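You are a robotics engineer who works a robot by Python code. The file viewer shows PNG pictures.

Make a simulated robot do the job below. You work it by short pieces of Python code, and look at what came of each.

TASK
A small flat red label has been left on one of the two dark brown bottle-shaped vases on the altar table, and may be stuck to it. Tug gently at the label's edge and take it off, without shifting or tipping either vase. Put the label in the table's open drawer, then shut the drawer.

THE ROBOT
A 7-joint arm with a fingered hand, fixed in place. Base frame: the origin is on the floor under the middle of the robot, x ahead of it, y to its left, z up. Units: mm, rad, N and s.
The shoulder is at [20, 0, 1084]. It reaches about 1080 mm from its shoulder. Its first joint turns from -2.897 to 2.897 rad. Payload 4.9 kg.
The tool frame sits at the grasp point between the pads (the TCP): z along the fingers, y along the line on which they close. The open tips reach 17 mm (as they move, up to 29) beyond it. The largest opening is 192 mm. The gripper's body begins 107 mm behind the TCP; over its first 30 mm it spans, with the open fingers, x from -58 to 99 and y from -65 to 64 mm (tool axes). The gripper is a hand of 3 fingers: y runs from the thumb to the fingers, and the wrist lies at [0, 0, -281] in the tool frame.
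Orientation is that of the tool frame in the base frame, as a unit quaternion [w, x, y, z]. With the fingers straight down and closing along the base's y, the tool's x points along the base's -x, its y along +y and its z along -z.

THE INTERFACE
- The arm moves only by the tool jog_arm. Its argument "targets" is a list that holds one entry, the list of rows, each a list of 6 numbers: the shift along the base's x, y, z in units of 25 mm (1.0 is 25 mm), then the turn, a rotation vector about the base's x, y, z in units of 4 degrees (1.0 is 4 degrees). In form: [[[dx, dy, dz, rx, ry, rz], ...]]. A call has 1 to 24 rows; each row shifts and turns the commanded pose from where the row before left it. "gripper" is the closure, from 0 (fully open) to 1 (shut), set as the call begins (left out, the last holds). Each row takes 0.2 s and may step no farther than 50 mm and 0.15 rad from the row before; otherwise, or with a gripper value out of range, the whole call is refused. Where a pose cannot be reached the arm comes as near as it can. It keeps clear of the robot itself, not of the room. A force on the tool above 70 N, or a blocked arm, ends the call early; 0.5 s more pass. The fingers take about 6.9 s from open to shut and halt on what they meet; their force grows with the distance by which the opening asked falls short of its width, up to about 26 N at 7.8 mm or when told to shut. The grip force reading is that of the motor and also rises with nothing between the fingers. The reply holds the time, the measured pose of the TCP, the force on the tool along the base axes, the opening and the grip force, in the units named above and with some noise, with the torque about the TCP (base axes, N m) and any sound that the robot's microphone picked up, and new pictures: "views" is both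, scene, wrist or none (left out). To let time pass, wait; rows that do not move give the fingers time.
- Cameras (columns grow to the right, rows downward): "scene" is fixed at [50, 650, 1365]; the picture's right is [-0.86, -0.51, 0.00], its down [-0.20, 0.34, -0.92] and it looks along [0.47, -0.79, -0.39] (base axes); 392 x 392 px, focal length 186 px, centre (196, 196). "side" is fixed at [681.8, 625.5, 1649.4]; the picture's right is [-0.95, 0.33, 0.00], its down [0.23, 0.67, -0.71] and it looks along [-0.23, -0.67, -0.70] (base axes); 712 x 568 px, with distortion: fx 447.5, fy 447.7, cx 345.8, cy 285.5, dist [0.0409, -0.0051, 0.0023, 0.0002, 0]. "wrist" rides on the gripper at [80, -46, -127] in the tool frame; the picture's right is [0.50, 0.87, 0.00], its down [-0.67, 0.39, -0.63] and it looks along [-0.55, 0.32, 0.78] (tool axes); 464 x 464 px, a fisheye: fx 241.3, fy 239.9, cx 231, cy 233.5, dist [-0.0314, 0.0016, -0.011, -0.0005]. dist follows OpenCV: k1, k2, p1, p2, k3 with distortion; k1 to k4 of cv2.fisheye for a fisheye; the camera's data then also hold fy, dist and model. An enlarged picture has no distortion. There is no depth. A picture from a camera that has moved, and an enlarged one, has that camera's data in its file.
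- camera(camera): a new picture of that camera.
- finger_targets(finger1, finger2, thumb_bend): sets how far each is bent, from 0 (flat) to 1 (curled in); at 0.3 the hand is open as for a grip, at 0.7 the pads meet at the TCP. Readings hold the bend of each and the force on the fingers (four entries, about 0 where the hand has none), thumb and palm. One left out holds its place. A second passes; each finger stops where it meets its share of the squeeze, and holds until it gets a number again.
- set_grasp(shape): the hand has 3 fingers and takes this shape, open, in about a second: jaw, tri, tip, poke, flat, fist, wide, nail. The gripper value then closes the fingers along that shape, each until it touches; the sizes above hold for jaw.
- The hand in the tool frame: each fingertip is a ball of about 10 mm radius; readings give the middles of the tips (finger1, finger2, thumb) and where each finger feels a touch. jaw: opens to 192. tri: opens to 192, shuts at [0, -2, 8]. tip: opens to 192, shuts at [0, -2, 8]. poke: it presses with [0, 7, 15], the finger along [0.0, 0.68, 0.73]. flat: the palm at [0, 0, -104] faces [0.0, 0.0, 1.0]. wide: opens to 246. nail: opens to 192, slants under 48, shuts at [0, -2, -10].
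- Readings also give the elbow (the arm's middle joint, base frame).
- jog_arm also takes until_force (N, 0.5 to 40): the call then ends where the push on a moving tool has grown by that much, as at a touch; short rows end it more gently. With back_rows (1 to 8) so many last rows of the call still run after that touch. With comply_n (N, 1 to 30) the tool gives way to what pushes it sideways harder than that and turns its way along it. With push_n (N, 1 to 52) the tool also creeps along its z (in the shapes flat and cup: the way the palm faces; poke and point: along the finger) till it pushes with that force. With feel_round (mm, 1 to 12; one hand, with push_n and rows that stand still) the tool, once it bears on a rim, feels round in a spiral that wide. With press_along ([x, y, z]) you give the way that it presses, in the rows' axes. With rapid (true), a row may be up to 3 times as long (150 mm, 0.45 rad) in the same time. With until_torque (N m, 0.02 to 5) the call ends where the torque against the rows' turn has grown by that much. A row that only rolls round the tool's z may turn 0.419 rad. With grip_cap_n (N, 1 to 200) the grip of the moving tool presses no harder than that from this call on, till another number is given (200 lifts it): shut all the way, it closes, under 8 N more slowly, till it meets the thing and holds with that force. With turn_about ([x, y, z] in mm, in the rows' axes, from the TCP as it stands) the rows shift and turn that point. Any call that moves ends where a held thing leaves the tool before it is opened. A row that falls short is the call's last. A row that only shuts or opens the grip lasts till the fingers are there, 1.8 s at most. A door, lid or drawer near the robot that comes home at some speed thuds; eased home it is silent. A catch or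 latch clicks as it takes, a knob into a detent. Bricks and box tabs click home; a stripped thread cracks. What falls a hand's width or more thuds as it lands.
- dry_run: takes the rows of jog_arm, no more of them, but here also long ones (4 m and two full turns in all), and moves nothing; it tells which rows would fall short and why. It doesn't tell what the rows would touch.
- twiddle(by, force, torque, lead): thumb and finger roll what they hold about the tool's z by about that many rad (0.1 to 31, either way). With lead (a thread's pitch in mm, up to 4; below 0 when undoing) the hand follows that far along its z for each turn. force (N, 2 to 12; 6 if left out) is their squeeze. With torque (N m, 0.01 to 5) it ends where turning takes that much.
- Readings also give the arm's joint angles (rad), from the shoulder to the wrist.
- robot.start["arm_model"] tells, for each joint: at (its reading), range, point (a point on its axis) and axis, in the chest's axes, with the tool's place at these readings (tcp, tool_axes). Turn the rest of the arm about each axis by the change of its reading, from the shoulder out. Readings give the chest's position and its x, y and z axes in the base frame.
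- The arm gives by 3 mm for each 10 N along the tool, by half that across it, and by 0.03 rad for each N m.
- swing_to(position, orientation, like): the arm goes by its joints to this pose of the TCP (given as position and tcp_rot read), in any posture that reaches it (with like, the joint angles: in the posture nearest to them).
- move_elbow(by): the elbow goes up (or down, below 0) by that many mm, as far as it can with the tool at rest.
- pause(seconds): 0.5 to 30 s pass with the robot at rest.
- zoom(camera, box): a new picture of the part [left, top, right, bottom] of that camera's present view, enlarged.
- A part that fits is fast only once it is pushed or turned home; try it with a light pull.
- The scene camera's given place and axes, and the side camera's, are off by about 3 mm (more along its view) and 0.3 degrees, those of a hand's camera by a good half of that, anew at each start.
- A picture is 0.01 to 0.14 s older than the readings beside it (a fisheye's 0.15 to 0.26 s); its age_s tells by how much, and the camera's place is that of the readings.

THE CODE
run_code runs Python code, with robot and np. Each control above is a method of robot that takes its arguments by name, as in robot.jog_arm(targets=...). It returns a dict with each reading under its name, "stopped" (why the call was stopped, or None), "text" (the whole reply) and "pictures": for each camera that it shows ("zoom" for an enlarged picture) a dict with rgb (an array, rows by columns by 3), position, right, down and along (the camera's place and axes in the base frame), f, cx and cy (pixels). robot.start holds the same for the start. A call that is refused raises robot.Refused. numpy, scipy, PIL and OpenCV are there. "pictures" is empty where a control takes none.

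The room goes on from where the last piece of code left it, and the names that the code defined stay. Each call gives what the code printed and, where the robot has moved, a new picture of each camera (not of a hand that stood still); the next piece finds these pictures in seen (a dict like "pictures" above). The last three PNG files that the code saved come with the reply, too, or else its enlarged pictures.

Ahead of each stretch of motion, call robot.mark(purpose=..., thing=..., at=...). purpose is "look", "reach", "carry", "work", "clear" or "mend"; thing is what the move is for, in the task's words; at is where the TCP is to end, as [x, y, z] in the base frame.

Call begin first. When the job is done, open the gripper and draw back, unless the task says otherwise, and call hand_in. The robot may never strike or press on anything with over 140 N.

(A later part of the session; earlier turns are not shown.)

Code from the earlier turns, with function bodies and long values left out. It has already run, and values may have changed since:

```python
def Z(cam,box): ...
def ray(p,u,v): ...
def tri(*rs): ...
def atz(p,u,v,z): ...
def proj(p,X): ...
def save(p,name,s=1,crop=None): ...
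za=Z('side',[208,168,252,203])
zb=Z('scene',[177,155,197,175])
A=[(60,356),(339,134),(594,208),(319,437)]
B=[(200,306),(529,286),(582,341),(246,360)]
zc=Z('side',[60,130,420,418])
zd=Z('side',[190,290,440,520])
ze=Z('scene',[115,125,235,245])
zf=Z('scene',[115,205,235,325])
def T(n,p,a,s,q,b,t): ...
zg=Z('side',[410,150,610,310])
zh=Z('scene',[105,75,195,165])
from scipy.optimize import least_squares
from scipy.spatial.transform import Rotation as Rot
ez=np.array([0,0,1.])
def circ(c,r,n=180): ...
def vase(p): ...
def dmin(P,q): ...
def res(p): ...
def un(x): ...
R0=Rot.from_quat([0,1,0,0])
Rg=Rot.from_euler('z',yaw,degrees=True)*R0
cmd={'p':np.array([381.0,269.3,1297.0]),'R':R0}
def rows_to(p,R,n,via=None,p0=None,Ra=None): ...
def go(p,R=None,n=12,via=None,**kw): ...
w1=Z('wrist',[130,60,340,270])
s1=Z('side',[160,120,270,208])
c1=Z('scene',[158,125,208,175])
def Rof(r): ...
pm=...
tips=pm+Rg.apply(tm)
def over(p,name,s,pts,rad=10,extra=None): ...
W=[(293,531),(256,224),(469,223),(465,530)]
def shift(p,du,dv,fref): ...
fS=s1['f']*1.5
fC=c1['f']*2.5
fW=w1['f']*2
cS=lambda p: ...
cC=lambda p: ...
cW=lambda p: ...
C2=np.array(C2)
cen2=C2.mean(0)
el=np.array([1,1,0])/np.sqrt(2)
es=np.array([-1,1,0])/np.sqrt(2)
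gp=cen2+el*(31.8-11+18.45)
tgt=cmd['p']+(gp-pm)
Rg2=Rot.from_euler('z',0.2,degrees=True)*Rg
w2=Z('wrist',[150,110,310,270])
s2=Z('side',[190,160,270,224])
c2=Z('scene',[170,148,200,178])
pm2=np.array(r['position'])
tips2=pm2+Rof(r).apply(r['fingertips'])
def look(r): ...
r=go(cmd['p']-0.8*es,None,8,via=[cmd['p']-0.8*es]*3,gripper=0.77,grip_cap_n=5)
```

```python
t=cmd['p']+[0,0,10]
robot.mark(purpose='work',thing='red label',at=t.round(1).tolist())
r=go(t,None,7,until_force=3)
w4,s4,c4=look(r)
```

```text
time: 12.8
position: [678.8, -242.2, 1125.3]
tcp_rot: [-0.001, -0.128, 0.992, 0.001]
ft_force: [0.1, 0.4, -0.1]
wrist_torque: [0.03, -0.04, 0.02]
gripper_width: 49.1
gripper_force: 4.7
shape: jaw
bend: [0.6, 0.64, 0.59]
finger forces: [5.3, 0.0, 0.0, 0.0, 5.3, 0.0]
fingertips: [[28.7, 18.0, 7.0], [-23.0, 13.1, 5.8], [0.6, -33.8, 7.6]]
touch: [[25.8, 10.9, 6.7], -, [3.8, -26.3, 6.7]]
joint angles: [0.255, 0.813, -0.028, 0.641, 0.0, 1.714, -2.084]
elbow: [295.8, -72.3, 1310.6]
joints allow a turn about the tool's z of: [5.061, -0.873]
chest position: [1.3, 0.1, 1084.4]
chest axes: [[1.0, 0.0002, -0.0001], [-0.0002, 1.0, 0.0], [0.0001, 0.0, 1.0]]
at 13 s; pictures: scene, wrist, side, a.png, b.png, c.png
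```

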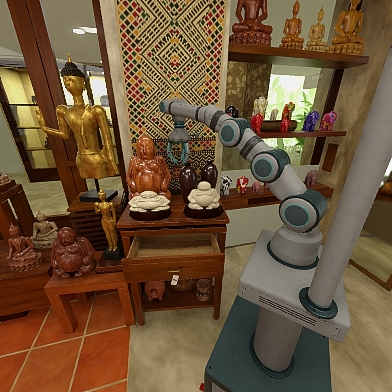

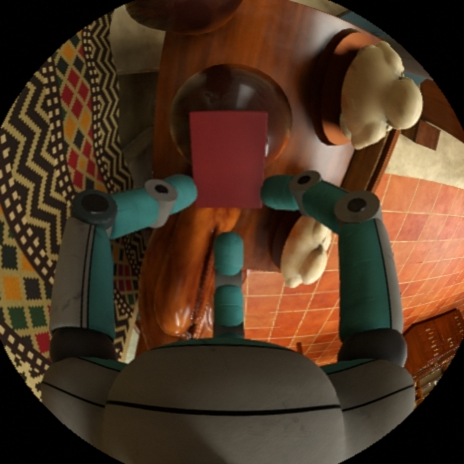

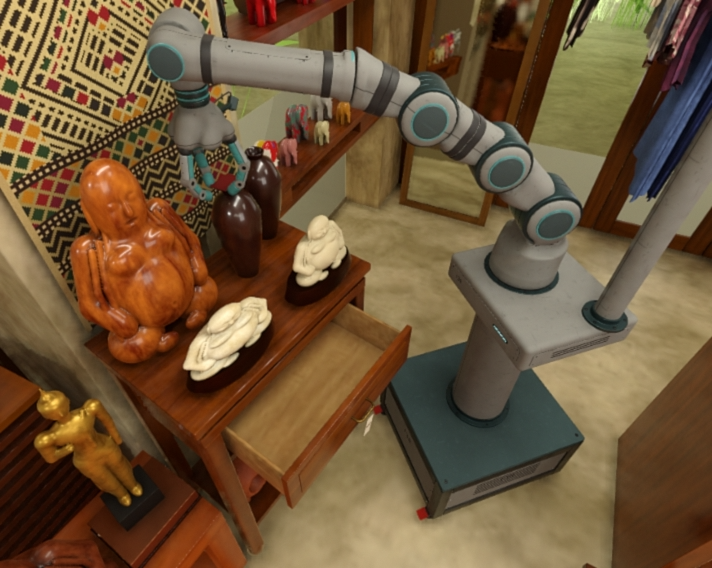

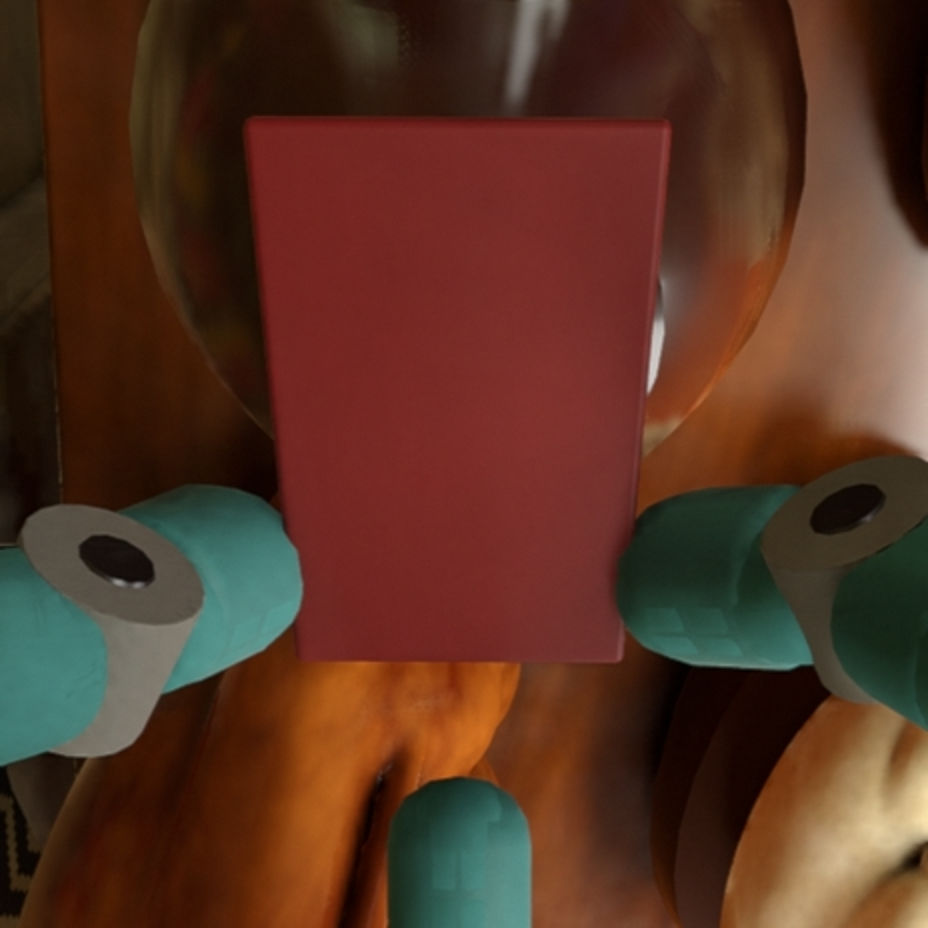

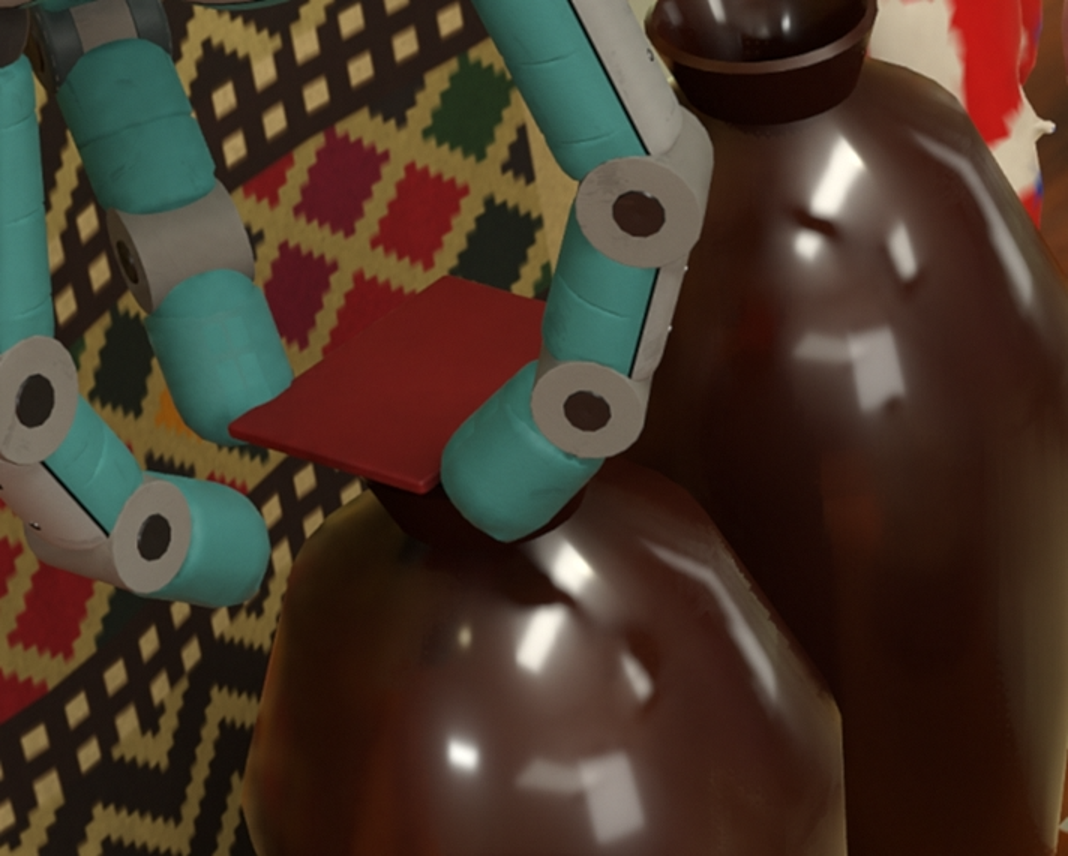

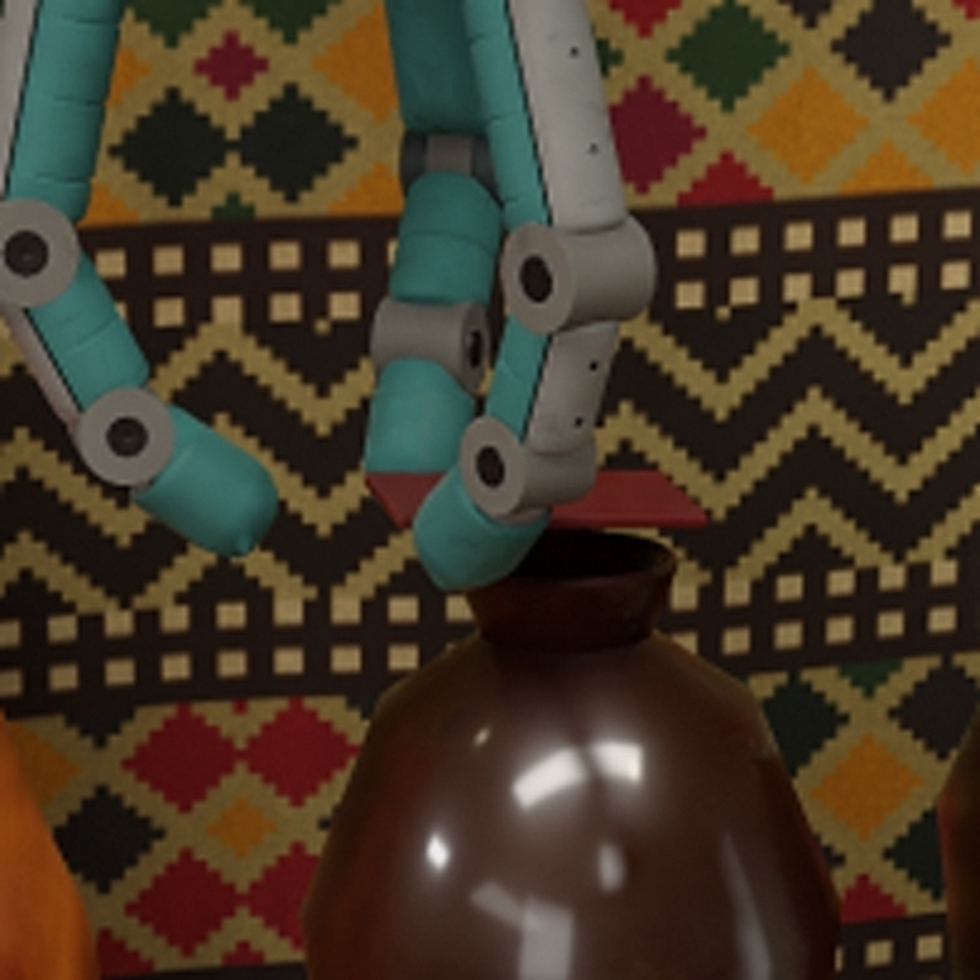

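```python
st=robot.start
tips0=np.array([381.0,269.3,1297.0])+R0.apply(st['fingertips'])
over(cS(zg),'a.png',1.5,tips0); over(cC(zh),'b.png',2.5,tips0)
save(st['pictures']['wrist'],'c.png',5,crop=(50,20,210,230))
```

```text
at 13 s; pictures: a.png, b.png, c.png
```

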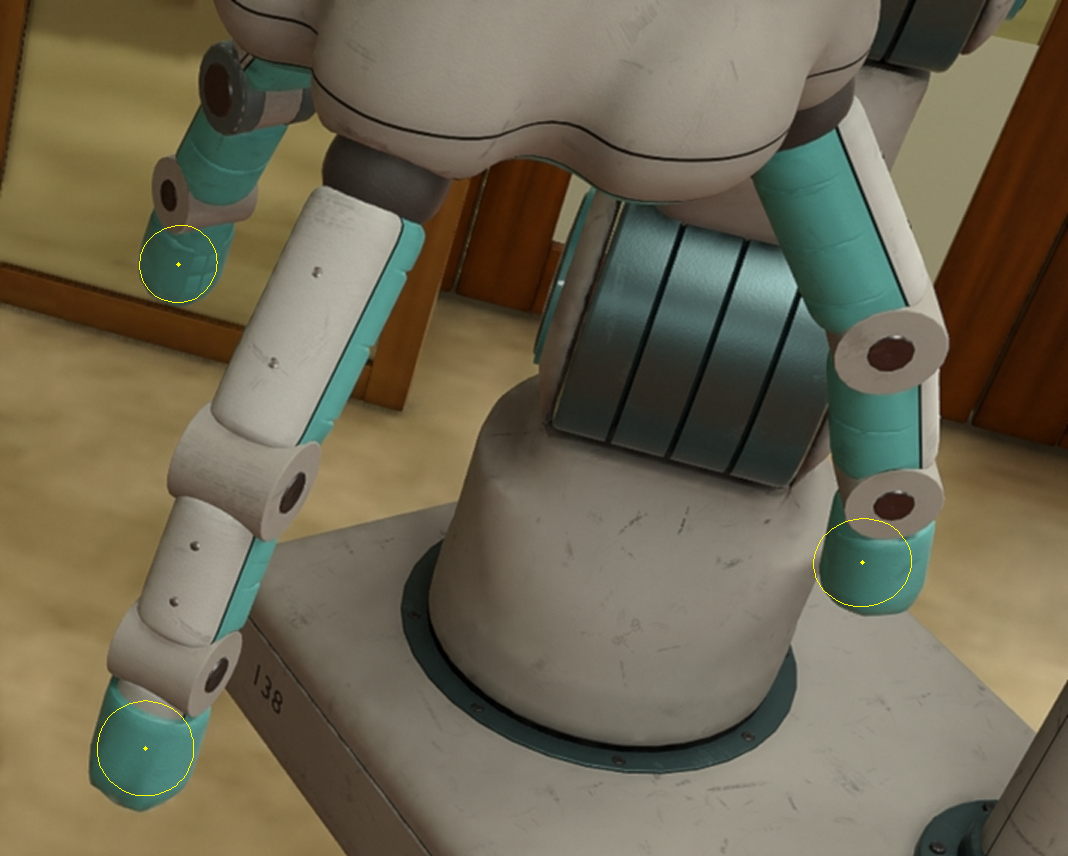

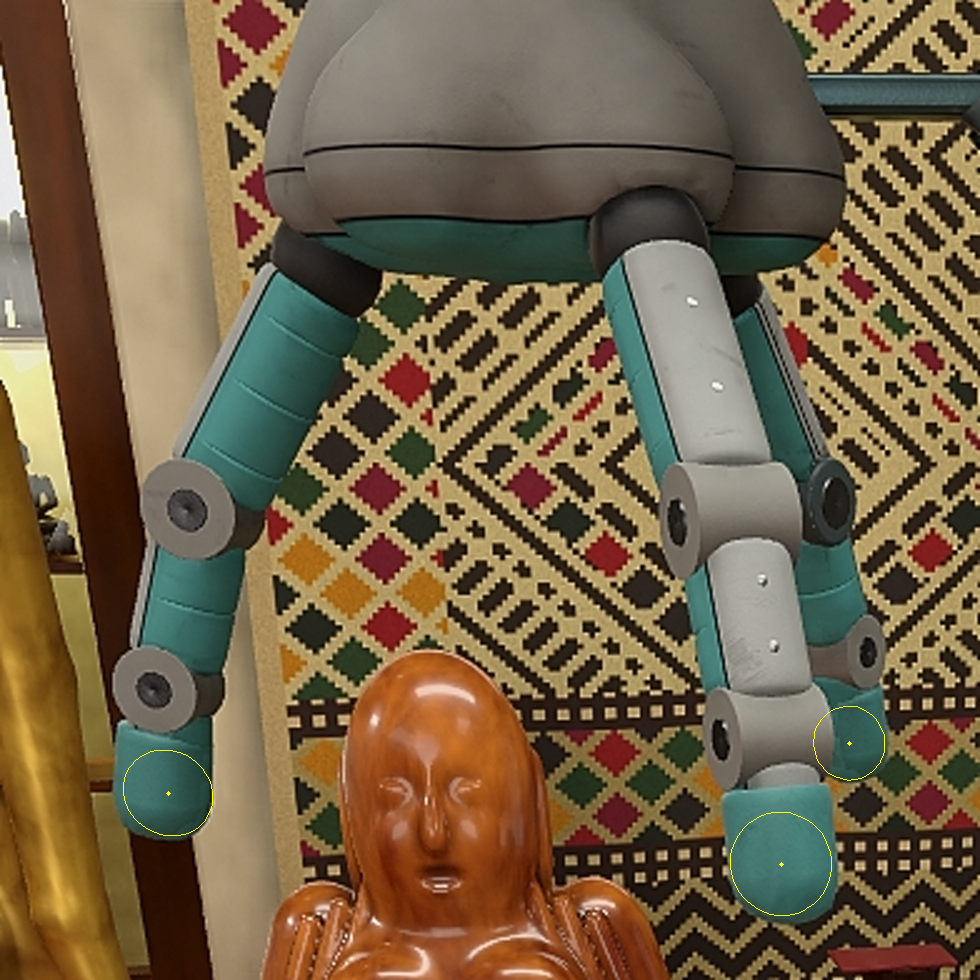

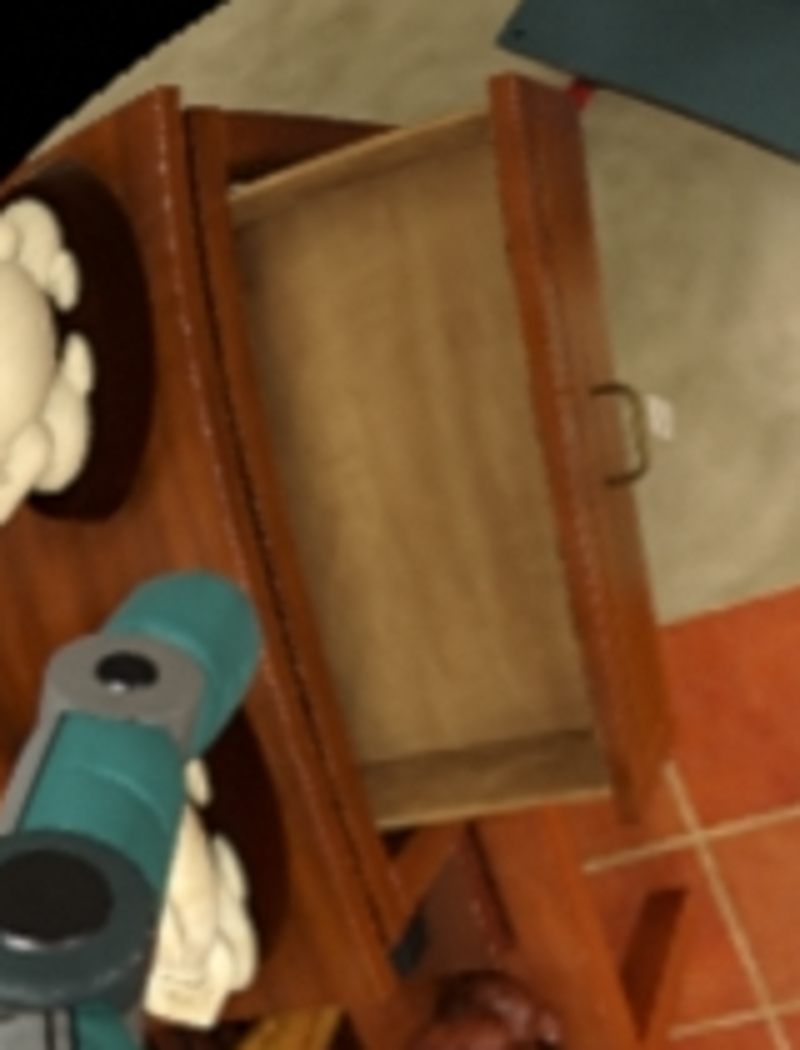

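```python
w0=st['pictures']['wrist']
def adj(p,x):
    q=dict(p); Rr=Rot.from_rotvec(np.radians(x[3:6]))
    q['position']=p['position']+x[:3]
    for k in ('right','down','along'): q[k]=Rr.apply(p[k])
    return q
wp=lambda a:(50+a[0]/5,20+a[1]/5)
sc=lambda a,s:(a[0]/s,a[1]/s)
obs={'dLo':[(0,zd,sc((428,716),1.5)),(1,zf,sc((49,453),2.5))],
'dRo':[(0,zd,sc((898,141),1.5)),(1,zf,sc((899,405),2.5)),(2,w0,wp((514,74)))],
'dLi':[(0,zd,sc((409,702),1.5)),(1,zf,sc((54,435),2.5)),(2,w0,wp((615,824)))],
'dRi':[(0,zd,sc((881,130),1.5)),(1,zf,sc((893,390),2.5)),(2,w0,wp((489,76)))],
'dLb':[(0,zd,sc((449,815),1.5)),(1,zf,sc((87,636),2.5))],
'hL':[(0,zd,sc((671,478),1.5)),(1,zf,sc((436,512),2.5)),(2,w0,wp((606,483)))],
'hR':[(0,zd,sc((727,408),1.5)),(1,zf,sc((538,506),2.5)),(2,w0,wp((593,391)))],
'hM':[(0,zd,sc((733,463),1.5)),(1,zf,sc((486,545),2.5))],
'tL':[(0,zd,sc((88,545),1.5)),(1,zf,sc((11,163),2.5))],
'tR':[(0,zc,sc((918,398),1.5)),(1,ze,sc((934,771),2.5)),(2,w0,wp((161,86)))],
'apL':[(0,zd,sc((122,590),1.5)),(1,zf,sc((50,261),2.5))]}
known=[(0,za,a,c) for a,c in zip(A,C2)]+[(1,zb,sc(b,2),c) for b,c in zip(B,C2)]
known+=[(0,zg,sc(a,1.5),t) for a,t in zip([(866,565),(145,748),(178,265)],tips0)]+[(1,zh,sc(a,2.5),t) for a,t in zip([(780,865),(166,794),(850,743)],tips0)]
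def solve(x):
    P={};rr=[]
    for k,o in obs.items():
        R_=[ray(adj(p,x[6*i:6*i+6]),*uv) for i,p,uv in o]
        M=[np.eye(3)-np.outer(d,d) for _,d in R_]
        X=np.linalg.solve(sum(M),sum(m@o_ for m,(o_,d) in zip(M,R_))); P[k]=X
        for (o_,d),(i,_,_) in zip(R_,o): rr+=list(np.cross(X-o_,d)/(1.5 if i==2 else 0.8))
    for i,p,uv,X in known:
        o_,d=ray(adj(p,x[6*i:6*i+6]),*uv); rr+=list(np.cross(X-o_,d)/1.0)
    for a,b in [('dLo','dRo'),('dLi','dRi'),('tL','tR')]: rr.append((P[a][2]-P[b][2])/1.0)
    rr+=list(x/np.array([4,4,4,.3,.3,.3]*2+[2,2,2,.2,.2,.2]))
    return P,rr
s=least_squares(lambda x:solve(x)[1],np.zeros(18)); xc=s.x; print(xc.round(2),s.cost)
PP,_=solve(xc)
d=PP['dLo']-PP['dRo']+PP['tL']-PP['tR']+PP['dLi']-PP['dRi']; ang=np.arctan2(d[1],d[0]); print(np.degrees(ang))
U=np.array([np.cos(ang),np.sin(ang),0]); N=np.array([-U[1],U[0],0]); O=(PP['tL']+PP['tR'])/2; O[2]=0
def un(x): d=np.array(x)-O; return np.stack([d@U,d@N,d@ez],-1).round(1)
def xyz(u,n,z): return O+u*U+n*N+z*ez
for k in PP: print(k,PP[k].round(1),un(PP[k]))
kS=lambda p:adj(p,xc[:6]); kC=lambda p:adj(p,xc[6:12])
def atu(p,uv,u):
    o,d=ray(p,*uv); return un(o+d*((u-(o-O)@U)/(d@U)))
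for u in (-200,-205,-210,-215,-220):
    print(u,[atu(kS(zd),sc(a,1.5),u) for a in [(598,120),(792,230)]],[atu(kC(zf),sc(a,2.5),u) for a in [(780,287),(808,392)]],[atu(kC(zf),sc(a,2.5),-u) for a in [(213,312),(178,427)]])
print('now',un(cmd['p']),'robot',un([0,0,0]),'white heads',un([476,-165,1055]),un([718,0,1005]))
```

```text
[ 0.25 -1.1  -0.26  0.03 -0.17  0.14 -1.6   1.37  0.01  0.17 -0.16 -0.54
 -0.44  1.84  1.89  0.1  -0.    0.19] 16.48320474100619
34.904356932561576
dLo [678.6 253.6 764. ] [238.7 166.6 764. ]
dRo [285.8 -19.5 763.4] [-239.8  167.4  763.4]
dLi [687.1 242.  763.6] [239.  152.2 763.6]
dRi [292.6 -32.1 762.9] [-241.3  153.2  762.9]
dLb [679.8 253.3 624.1] [239.5 165.7 624.1]
hL [504.  137.5 707.9] [ 29.  171.3 707.9]
hR [454.6 104.3 708.7] [-30.5 172.3 708.7]
hM [464.8 140.7 706.6] [ -1.3 196.4 706.6]
tL [820.4 150.5 850.8] [295.9   0.9 850.8]
tR [ 336.  -189.7  852.7] [-295.9   -0.9  852.7]
apL [819.9 135.9 768.7] [287.2 -10.8 768.7]
-200 [array([-200. ,  -61.6,  665.1]), array([-200. ,  114.2,  664.9])] [array([-200. ,  -13.5,  715. ]), array([-200. ,  101.9,  720.5])] [array([200. , -55.7, 687.4]), array([200. ,  62. , 687.2])]
-205 [array([-205. ,  -65.7,  657.6]), array([-205. ,  111.5,  657.3])] [array([-205. ,  -42.5,  693.3]), array([-205. ,   76.8,  699. ])] [array([205. , -73.8, 673.8]), array([205. ,  46.2, 673.6])]
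-210 [array([-210. ,  -69.7,  650.1]), array([-210. ,  108.8,  649.8])] [array([-210. ,  -71.5,  671.5]), array([-210. ,   51.7,  677.4])] [array([210. , -92. , 660.3]), array([210. ,  30.4, 660.1])]
-215 [array([-215. ,  -73.8,  642.6]), array([-215. ,  106.1,  642.3])] [array([-215. , -100.5,  649.8]), array([-215. ,   26.5,  655.8])] [array([ 215. , -110.1,  646.8]), array([215. ,  14.6, 646.6])]
-220 [array([-220. ,  -77.8,  635. ]), array([-220. ,  103.3,  634.8])] [array([-220. , -129.5,  628. ]), array([-220. ,    1.4,  634.3])] [array([ 220. , -128.3,  633.3]), array([220. ,  -1.2, 633. ])]
now [ -44.8 -240.  1126.5] robot [-463.   346.9    0. ] white heads [-167.   -60.8 1055. ] [ 125.9  -63.9 1005. ]
at 13 s; pictures: none, as the robot has not moved
```

```python
def hand_spheres(rt):
    S=[]
    for a in np.radians([30,150,270]):
        e=np.array([np.cos(a),np.sin(a),0]); k=(44-rt)
        J=[45*e+[0,0,-110],(74.5-0.6*k)*e+[0,0,-51+0.3*k],(61.5-0.8*k)*e+[0,0,-11+0.2*k],rt*e+[0,0,8]]
        for i in range(3):
            for t in np.linspace(0,1,5): S.append([*(J[i]*(1-t)+J[i+1]*t),[15,15,14][i] if not(i==2 and t>.6) else 12])
    for a in np.radians(np.arange(0,360,20)):
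        for z,rr in [(-120,52),(-140,52),(-165,42),(-200,25),(-240,30),(-281,50),(-310,40)]: S.append([rr*np.cos(a),rr*np.sin(a),z,15])
    S.append([86,-50,-135,22])
    return np.array(S)
def boxes(dn=0):
    return {'top':([-296,-350,830],[296,0,852]),'apron':([-288,-340,768],[288,-11,830]),'front':([-240,152+dn,624],[240,172+dn,764]),
    'floor':([-220,-110+dn,620],[220,152+dn,642]),'wR':([-280,-130,852],[-50,-10,1060]),'wL':([0,-130,852],[245,-10,1010]),
    'lip':([-110,-268,1000],[-64,-222,1107]),'big':([45,-340,852],[280,-150,1150]),'head':([90,-320,1150],[220,-190,1280]),'handle':([-34,172+dn,703],[34,200+dn,712])}
def clearance(P,Rs,rt,dn=0):
    S=hand_spheres(rt); out={}
    for k,(lo,hi) in boxes(dn).items():
        m=[]
        for p,R in zip(P,Rs):
            X=un(p+R.apply(S[:,:3])); d=np.linalg.norm(np.maximum(0,np.maximum(np.array(lo)-X,X-np.array(hi))),axis=1)-S[:,3]; m.append(d.min())
        out[k]=(round(min(m)),int(np.argmin(m)))
    return out
def Rs_of(rows,Ra):
    o=[Ra]
    for w in rows: o.append(Rot.from_rotvec(np.radians(4*np.array(w[3:])))*o[-1])
    return o
Rd=Rot.from_euler('z',ang)*R0
tilt=lambda d:Rot.from_rotvec(-U*np.radians(d))*Rd
Rin=tilt(5); print(un(O+Rin.apply([0,0,-281])))
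pA=xyz(-30,108,840); vA=[cmd['p']+[0,0,70],cmd['p']+[0,0,90]+N*40,xyz(-30,130,1190),xyz(-30,125,1000)]
rowsA,PA=rows_to(pA,Rin,24,vA); print(np.linalg.norm(np.diff(PA,axis=0),axis=1).max(),un(PA)[:8]); print(clearance(PA,Rs_of(rowsA,cmd['R']),34))
pB=xyz(-30,72,668)
rowsB,PB=rows_to(pB,Rin,14,[xyz(-30,85,750)],p0=pA,Ra=Rin)
for rt in (34,43): print(clearance(PB,Rs_of(rowsB,Rin),rt))
print(robot.dry_run(targets=[rowsA])['text'])
def row(p0,Ra,p1,Rb): return [*((p1-p0)/25),*(np.degrees((Rb*Ra.inv()).as_rotvec())/4)]
seq=[(cmd['p'],cmd['R']),(xyz(-30,0,1150),Rin),(pA,Rin),(pB,Rin),(xyz(-30,105,810),Rin),(xyz(-80,220,800),tilt(40)),(xyz(-90,225,705),tilt(55)),(xyz(-90,25,705),tilt(55))]
print(robot.dry_run(targets=[[row(*a,*b) for a,b in zip(seq,seq[1:])]])['text'])
```

```text
[ -0.   24.5 279.9]
47.51614767350842 [[ -44.8 -240.  1126.5]
 [ -44.8 -240.  1128. ]
 [ -44.8 -239.9 1132.3]
 [ -44.8 -239.3 1139.1]
 [ -44.8 -237.5 1147.7]
 [ -44.7 -233.4 1157.3]
 [ -44.5 -225.4 1166.9]
 [ -44.  -211.9 1175.3]]
{'top': (39, 24), 'apron': (56, 24), 'front': (60, 24), 'floor': (176, 24), 'wR': (20, 15), 'wL': (47, 24), 'lip': (2, 0), 'big': (15, 0), 'head': (52, 0), 'handle': (116, 24)}
{'top': (13, 6), 'apron': (12, 9), 'front': (12, 14), 'floor': (4, 14), 'wR': (29, 10), 'wL': (37, 5), 'lip': (260, 12), 'big': (179, 7), 'head': (278, 4), 'handle': (46, 12)}
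{'top': (7, 6), 'apron': (7, 9), 'front': (12, 14), 'floor': (4, 14), 'wR': (27, 5), 'wL': (33, 5), 'lip': (260, 12), 'big': (174, 7), 'head': (278, 4), 'handle': (44, 12)}
every row is in reach
fingertips at the last pose, as now bent (base frame): [[458.0, 50.0, 831.0], [503.0, 76.0, 834.0], [511.0, 24.0, 836.0]]
every row is in reach
fingertips at the last pose, as now bent (base frame): [[463.0, -63.0, 686.0], [506.0, -34.0, 691.0], [504.0, -71.0, 729.0]]
at 13 s; pictures: scene, wrist, side
```

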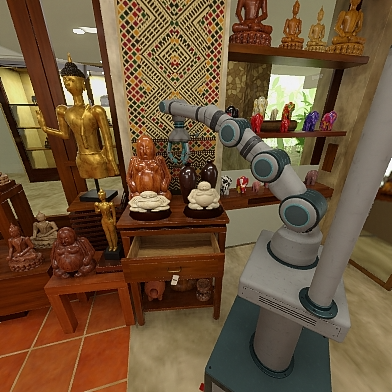

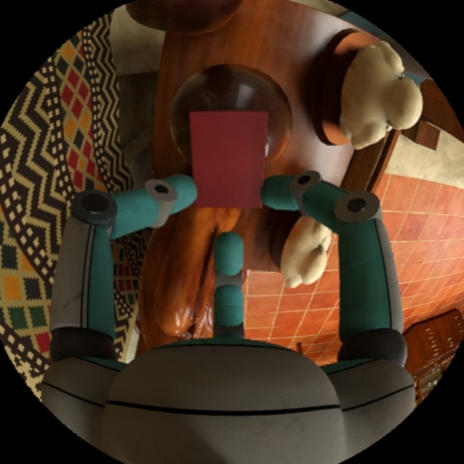

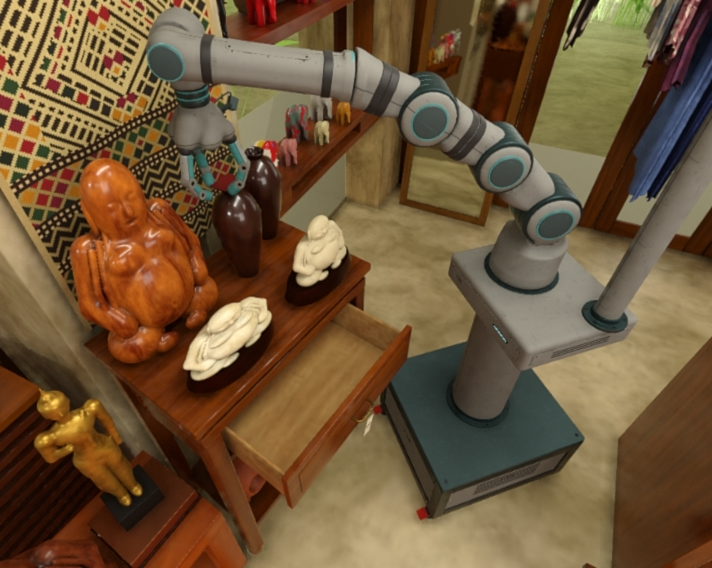

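```python
pA=xyz(-10,110,850); vA=[cmd['p']+[0,0,70],cmd['p']+[0,0,90]+N*40,xyz(-10,135,1205),xyz(-10,125,1010)]
rowsA,PA=rows_to(pA,Rin,24,vA); print(np.linalg.norm(np.diff(PA,axis=0),axis=1).max(),clearance(PA,Rs_of(rowsA,cmd['R']),34))
robot.mark(purpose='carry',thing='red label',at=xyz(-10,72,666).round(1).tolist())
r=go(pA,Rin,24,vA)
w5=Z('wrist',[90,10,410,330]); s5=Z('side',[210,270,440,454]); c5=Z('scene',[120,170,230,280])
save(w5,'a.png',2); save(s5,'b.png',1.5); save(c5,'c.png',2.5)
```

```text
47.22252279649716 {'top': (44, 24), 'apron': (61, 24), 'front': (69, 24), 'floor': (186, 24), 'wR': (35, 15), 'wL': (42, 24), 'lip': (2, 0), 'big': (15, 0), 'head': (51, 7), 'handle': (124, 24)}
time: 18.0
position: [507.6, 65.0, 848.6]
tcp_rot: [0.013, -0.298, 0.953, -0.043]
ft_force: [0.8, 0.3, 1.0]
wrist_torque: [0.02, -0.03, 0.02]
gripper_width: 49.2
gripper_force: 5.3
shape: jaw
bend: [0.6, 0.64, 0.59]
finger forces: [4.8, 0.0, 0.0, 0.0, 4.8, 0.0]
fingertips: [[29.6, 17.1, 7.0], [-23.0, 13.1, 5.8], [0.6, -33.8, 7.6]]
touch: [[25.8, 11.3, 6.8], -, [4.6, -27.4, 7.2]]
joint angles: [-0.319, 0.075, 0.501, 1.785, -0.124, 0.763, -1.766]
elbow: [155.8, 44.8, 1395.8]
joints allow a turn about the tool's z of: [4.712, -1.222]
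chest position: [1.2, 0.1, 1084.4]
chest axes: [[1.0, 0.0002, 0.0], [-0.0002, 1.0, 0.0], [0.0, 0.0, 1.0]]
at 18 s; pictures: scene, wrist, side, a.png, b.png, c.png
```

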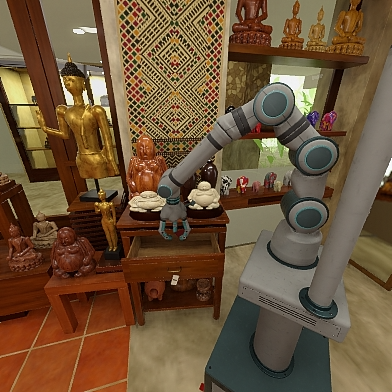

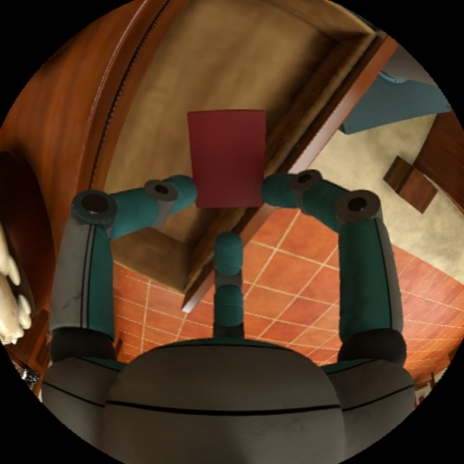

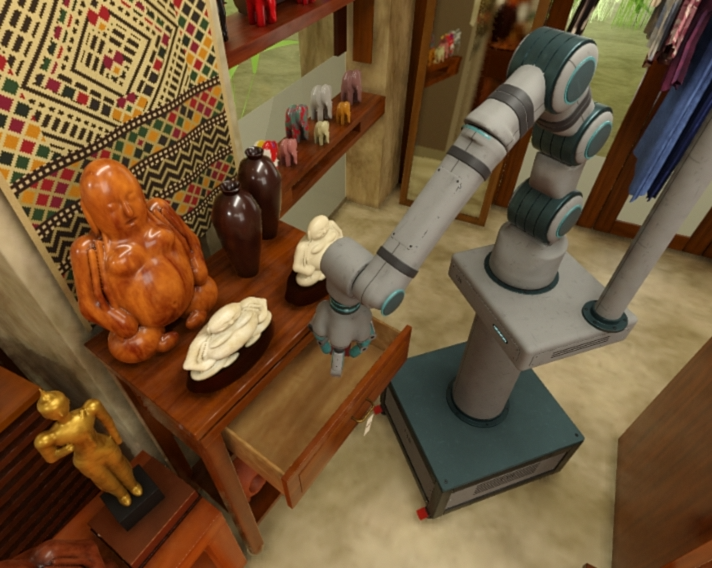

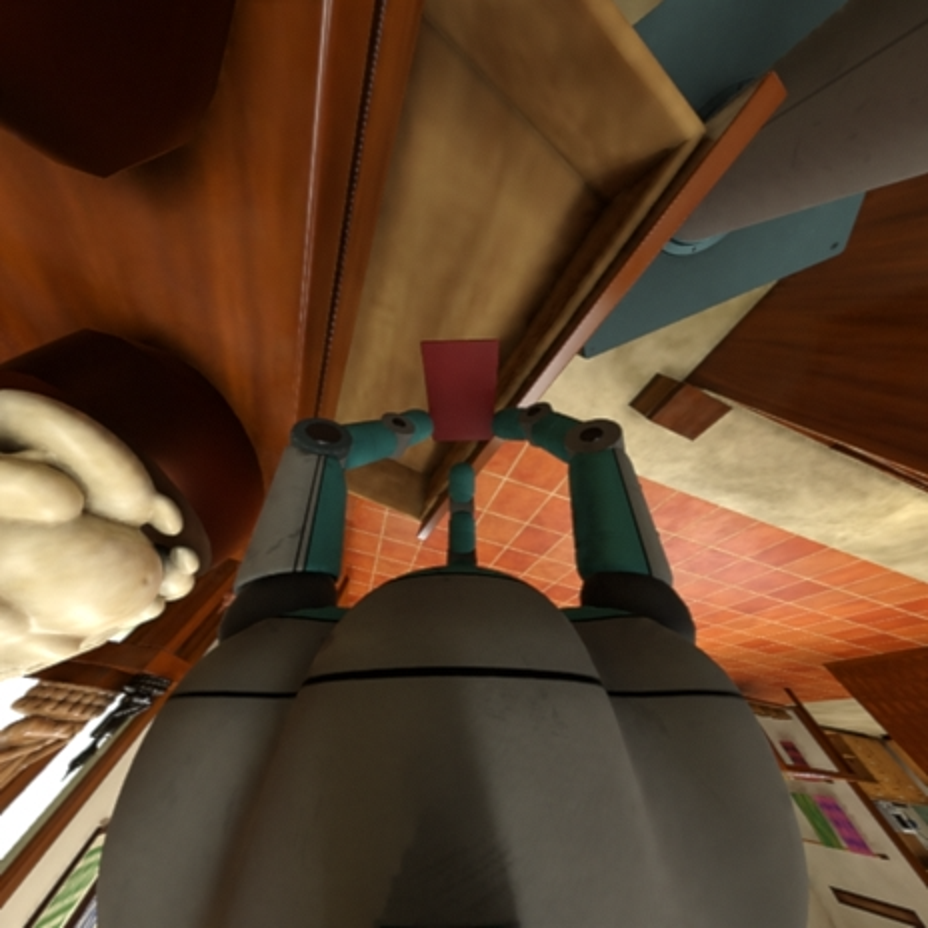

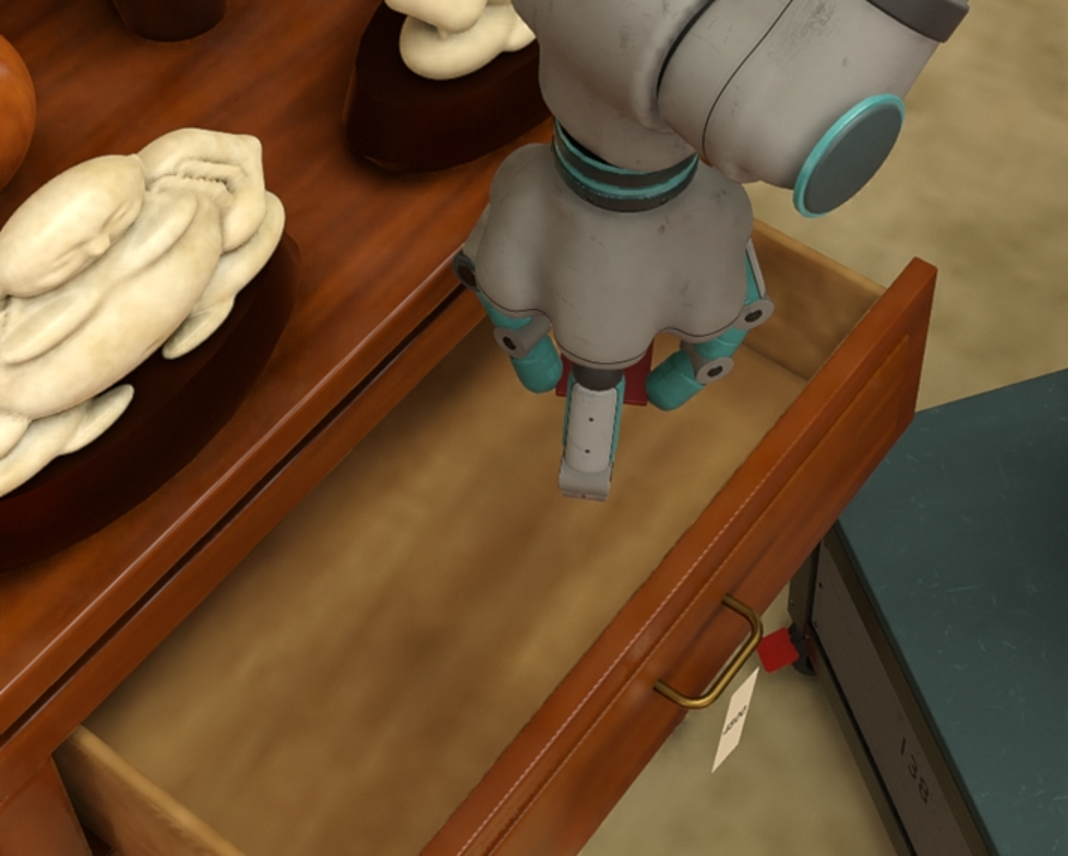

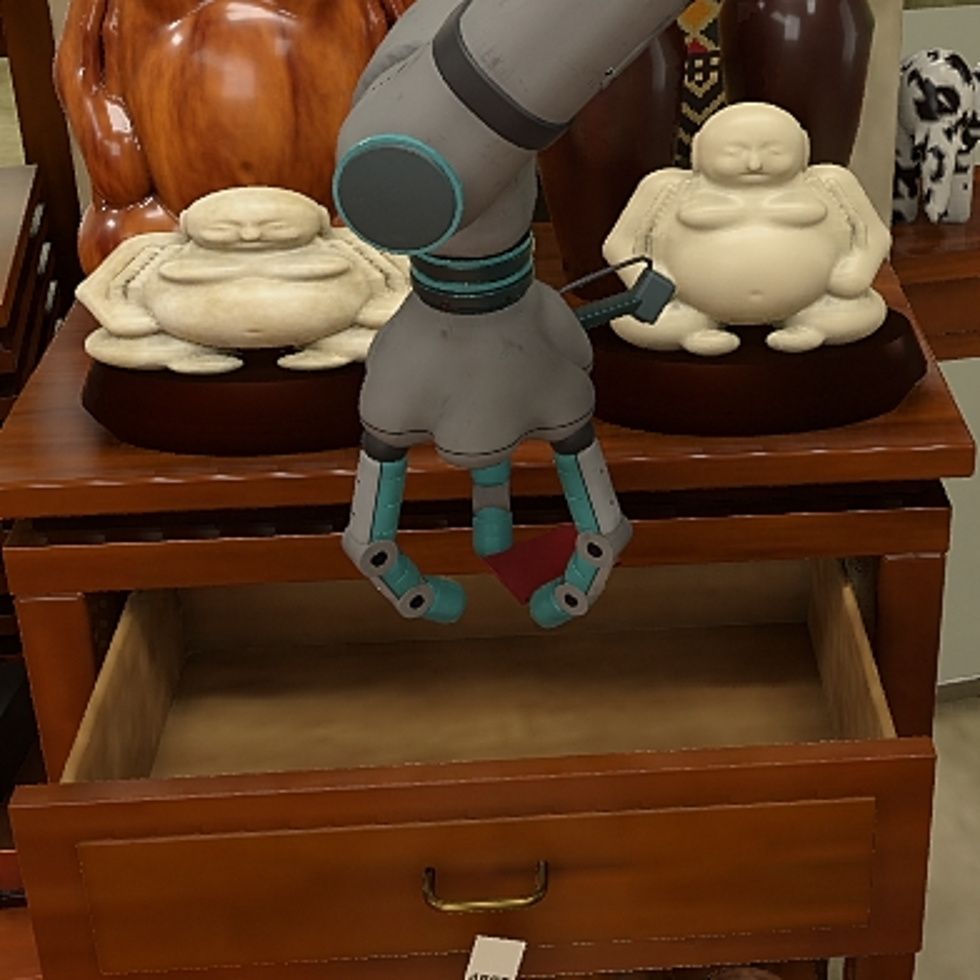

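```python
ww=cW(w5)
def atn(p,uv,n):
    o,d=ray(p,*uv); return un(o+d*((n-(o-O)@N)/(d@N)))
print('cam',un(ww['position']))
print('table edge',[un(atz(ww,*sc(a,2),851)) for a in [(326,0),(299,380)]])
print('apron bottom',[un(atz(ww,*sc(a,2),769)) for a in [(424,0),(337,400)]])
print('front inner top',[un(atz(ww,*sc(a,2),763.5)) for a in [(772,71),(600,292),(418,535)]])
for u in (-210,-215,-220): print(u,[atu(ww,sc(a,2),u) for a in [(425,18),(608,200),(690,138)]])
print('side wall top inner (side cam)',[atu(kS(s5),sc((800,254),1.5),u) for u in (-210,-215,-220)])
print('camera box',un(atn(kC(c5),sc((672,285),2.5),70)*0+O),atn(kC(c5),sc((672,285),2.5),70),atn(kC(c5),sc((650,322),2.5),70))
tp=np.array(r['position'])+Rof(r).apply(r['fingertips'])
over(kS(s5),'b.png',1.5,tp); over(kC(c5),'c.png',2.5,np.vstack([tp,ww['position']]))
```

```text
cam [-89.4  74.7 979.6]
table edge [array([-126.7,   -4.6,  851. ]), array([ -1.5,  -2.1, 851. ])]
apron bottom [array([-172.6,  -12.9,  769. ]), array([ 55.4, -13.1, 769. ])]
front inner top [array([-240.8,  149.1,  763.5]), array([-139. ,  147.7,  763.5]), array([231.8, 152.4, 763.5])]
-210 [array([-210. ,  -54.8,  660.2]), array([-210. ,  132.1,  668. ]), array([-210. ,  134.5,  764.1])]
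-215 [array([-215. ,  -60.2,  646.9]), array([-215. ,  134.5,  655.1]), array([-215. ,  137. ,  755.1])]
-220 [array([-220. ,  -65.6,  633.7]), array([-220. ,  136.8,  642.1]), array([-220. ,  139.5,  746.2])]
side wall top inner (side cam) [array([-210. ,   97.4,  756.8]), array([-215. ,   94.6,  750.1]), array([-220. ,   91.9,  743.4])]
camera box [0. 0. 0.] [-108.9   70.   997.7] [-97.1  70.  976.7]
at 18 s; pictures: b.png, c.png
```

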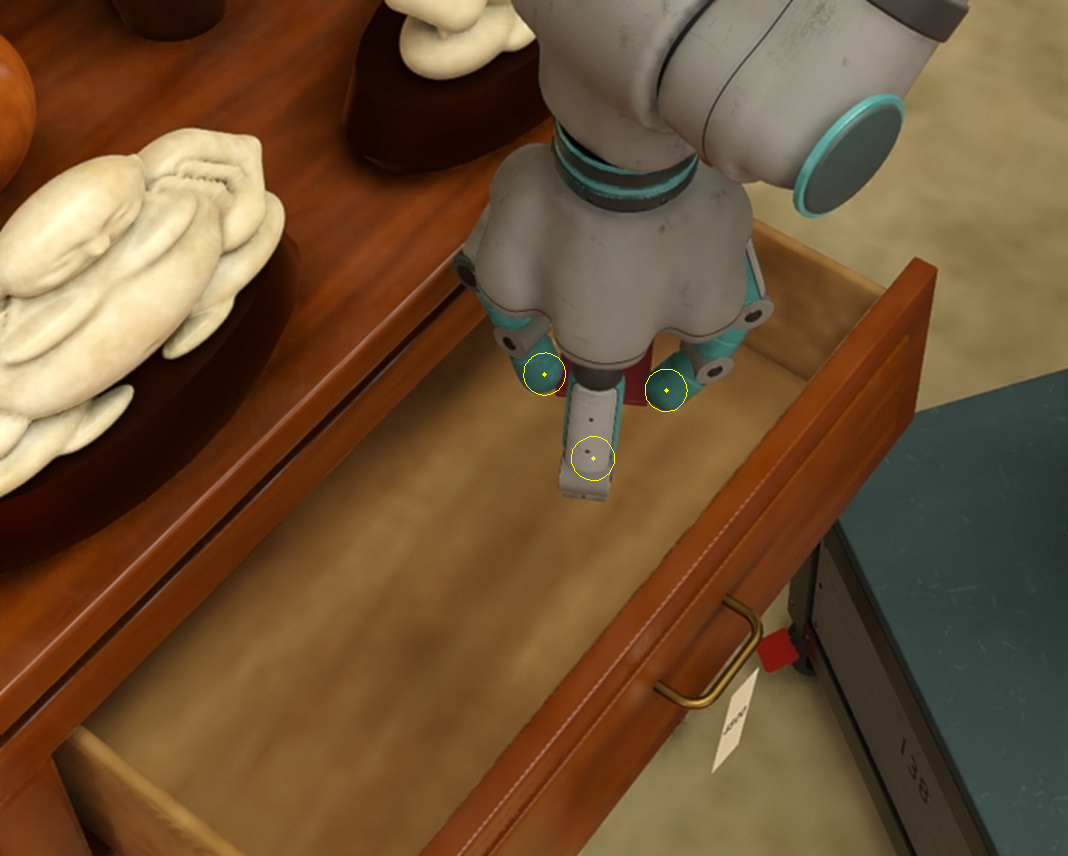

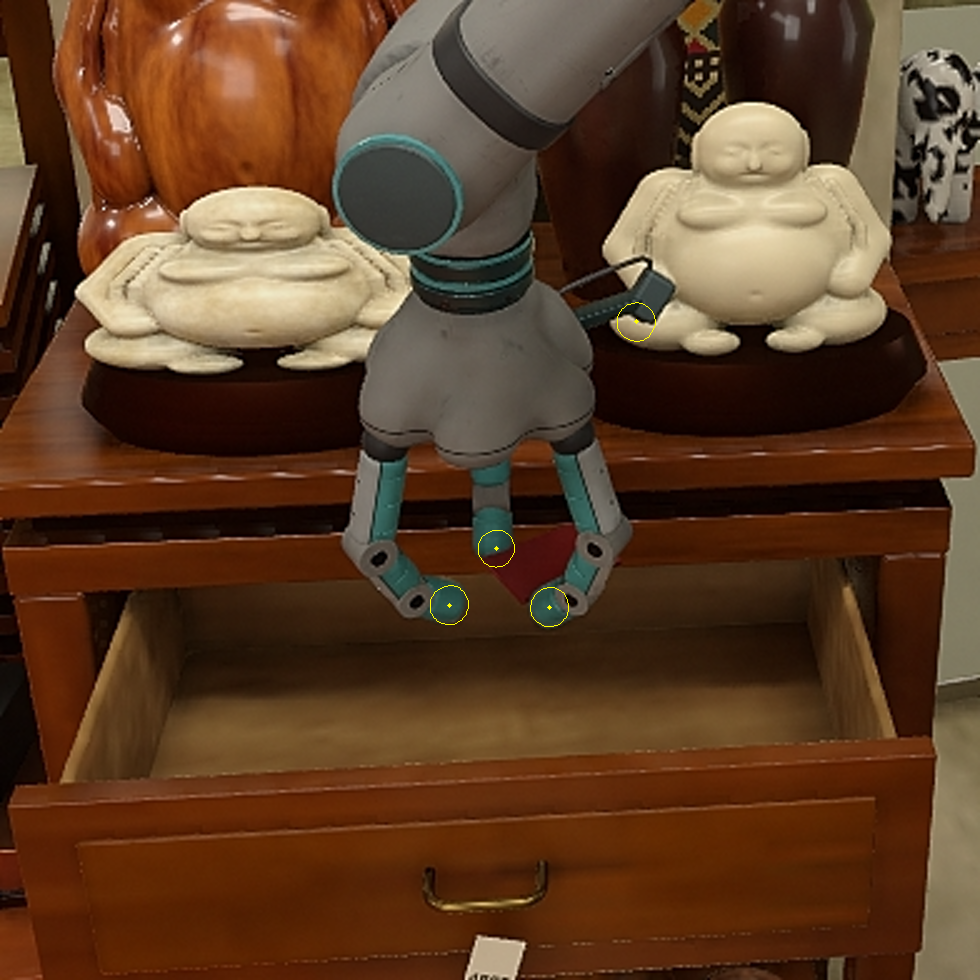

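```python
_hs=hand_spheres
def hand_spheres(rt):
    S=_hs(rt); S[-1]=[91,-53,-143,18]; return S
def boxes(dn=0):
    return {'top':([-296,-350,830],[296,-1,852]),'apron':([-288,-340,768],[288,-12,830]),'front':([-240,151+dn,624],[240,171+dn,764]),'inner':([-230,139+dn,630],[230,151+dn,746]),
    'wR':([-280,-130,852],[-50,-10,1060]),'wL':([0,-130,852],[245,-10,1010]),'handle':([-34,171+dn,703],[34,200+dn,712])}
for td in (3,5,8):
  for rt in (34,41):
    o=[]
    for z in (830,810,790,770,750,730,710,690,675,662):
        b=max((min(v[0] for v in clearance([xyz(-10,n,z)],[tilt(td)],rt).values()),n) for n in range(50,125,2)); o.append((z,b[1],b[0]))
    print(td,rt,o)
```

```text
3 34 [(830, 120, 47), (810, 112, 31), (790, 104, 22), (770, 96, 16), (750, 84, 14), (730, 82, 12), (710, 78, 10), (690, 74, 12), (675, 74, 13), (662, 68, 15)]
3 41 [(830, 124, 45), (810, 114, 29), (790, 104, 20), (770, 96, 13), (750, 86, 11), (730, 82, 9), (710, 80, 7), (690, 74, 11), (675, 74, 11), (662, 68, 15)]
5 34 [(830, 118, 47), (810, 110, 32), (790, 102, 23), (770, 94, 17), (750, 84, 15), (730, 80, 13), (710, 78, 9), (690, 72, 14), (675, 72, 14), (662, 64, 14)]
5 41 [(830, 124, 45), (810, 110, 30), (790, 102, 20), (770, 96, 13), (750, 84, 12), (730, 82, 9), (710, 78, 7), (690, 72, 10), (675, 70, 13), (662, 64, 14)]
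8 34 [(830, 116, 47), (810, 108, 33), (790, 100, 24), (770, 92, 17), (750, 82, 16), (730, 78, 13), (710, 74, 10), (690, 70, 13), (675, 64, 15), (662, 56, 13)]
8 41 [(830, 118, 45), (810, 108, 30), (790, 100, 21), (770, 94, 14), (750, 82, 12), (730, 78, 10), (710, 76, 7), (690, 70, 10), (675, 66, 14), (662, 56, 13)]
at 18 s; pictures: none, as the robot has not moved
```

```python
robot.mark(purpose='carry',thing='red label',at=xyz(-10,66,660).round(1).tolist())
r=go(xyz(-10,70,680),None,16)
if not r['stopped'] and np.linalg.norm(r['ft_force'])<2.5:
    r=go(xyz(-10,66,660),None,8,until_force=2.5)
w6=Z('wrist',[120,60,340,280]); s6=Z('side',[270,320,400,424]); c6=Z('scene',[140,205,210,275])
save(w6,'a.png',2); save(s6,'b.png',1.5); save(c6,'c.png',2.5)
```

```text
time: 21.7
position: [529.3, 32.5, 678.9]
tcp_rot: [0.012, -0.296, 0.954, -0.042]
ft_force: [-0.3, -0.2, -0.3]
wrist_torque: [0.0, -0.01, 0.03]
gripper_width: 49.5
gripper_force: 4.8
shape: jaw
bend: [0.6, 0.64, 0.59]
finger forces: [4.7, 0.1, 0.0, 0.0, 4.7, 0.0]
fingertips: [[30.9, 18.9, 7.5], [-23.0, 13.1, 5.8], [0.4, -32.8, 6.9]]
touch: [[25.9, 11.0, 6.8], -, [3.4, -26.9, 6.8]]
joint angles: [-0.241, 0.442, 0.572, 1.644, -0.188, 0.461, -1.766]
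elbow: [264.9, 58.2, 1307.5]
joints allow a turn about the tool's z of: [4.712, -1.222]
chest position: [1.3, 0.2, 1084.4]
chest axes: [[1.0, 0.0002, -0.0001], [-0.0002, 1.0, 0.0], [0.0001, 0.0, 1.0]]
time: 23.6
position: [531.1, 29.6, 660.1]
tcp_rot: [0.012, -0.296, 0.954, -0.042]
ft_force: [0.7, 1.0, -1.0]
wrist_torque: [-0.02, 0.01, 0.01]
gripper_width: 49.5
gripper_force: 5.0
shape: jaw
bend: [0.6, 0.64, 0.59]
finger forces: [4.7, 0.0, 0.0, 0.0, 4.6, 0.0]
fingertips: [[30.9, 18.9, 7.5], [-23.0, 13.1, 5.8], [0.4, -32.8, 6.9]]
touch: [[25.9, 10.8, 8.1], -, [4.1, -27.5, 7.2]]
joint angles: [-0.234, 0.49, 0.585, 1.613, -0.199, 0.433, -1.761]
elbow: [274.9, 62.4, 1295.8]
joints allow a turn about the tool's z of: [4.712, -1.222]
chest position: [1.3, 0.1, 1084.4]
chest axes: [[1.0, 0.0002, -0.0001], [-0.0002, 1.0, 0.0], [0.0001, 0.0, 1.0]]
at 24 s; pictures: scene, wrist, side, a.png, b.png, c.png
```

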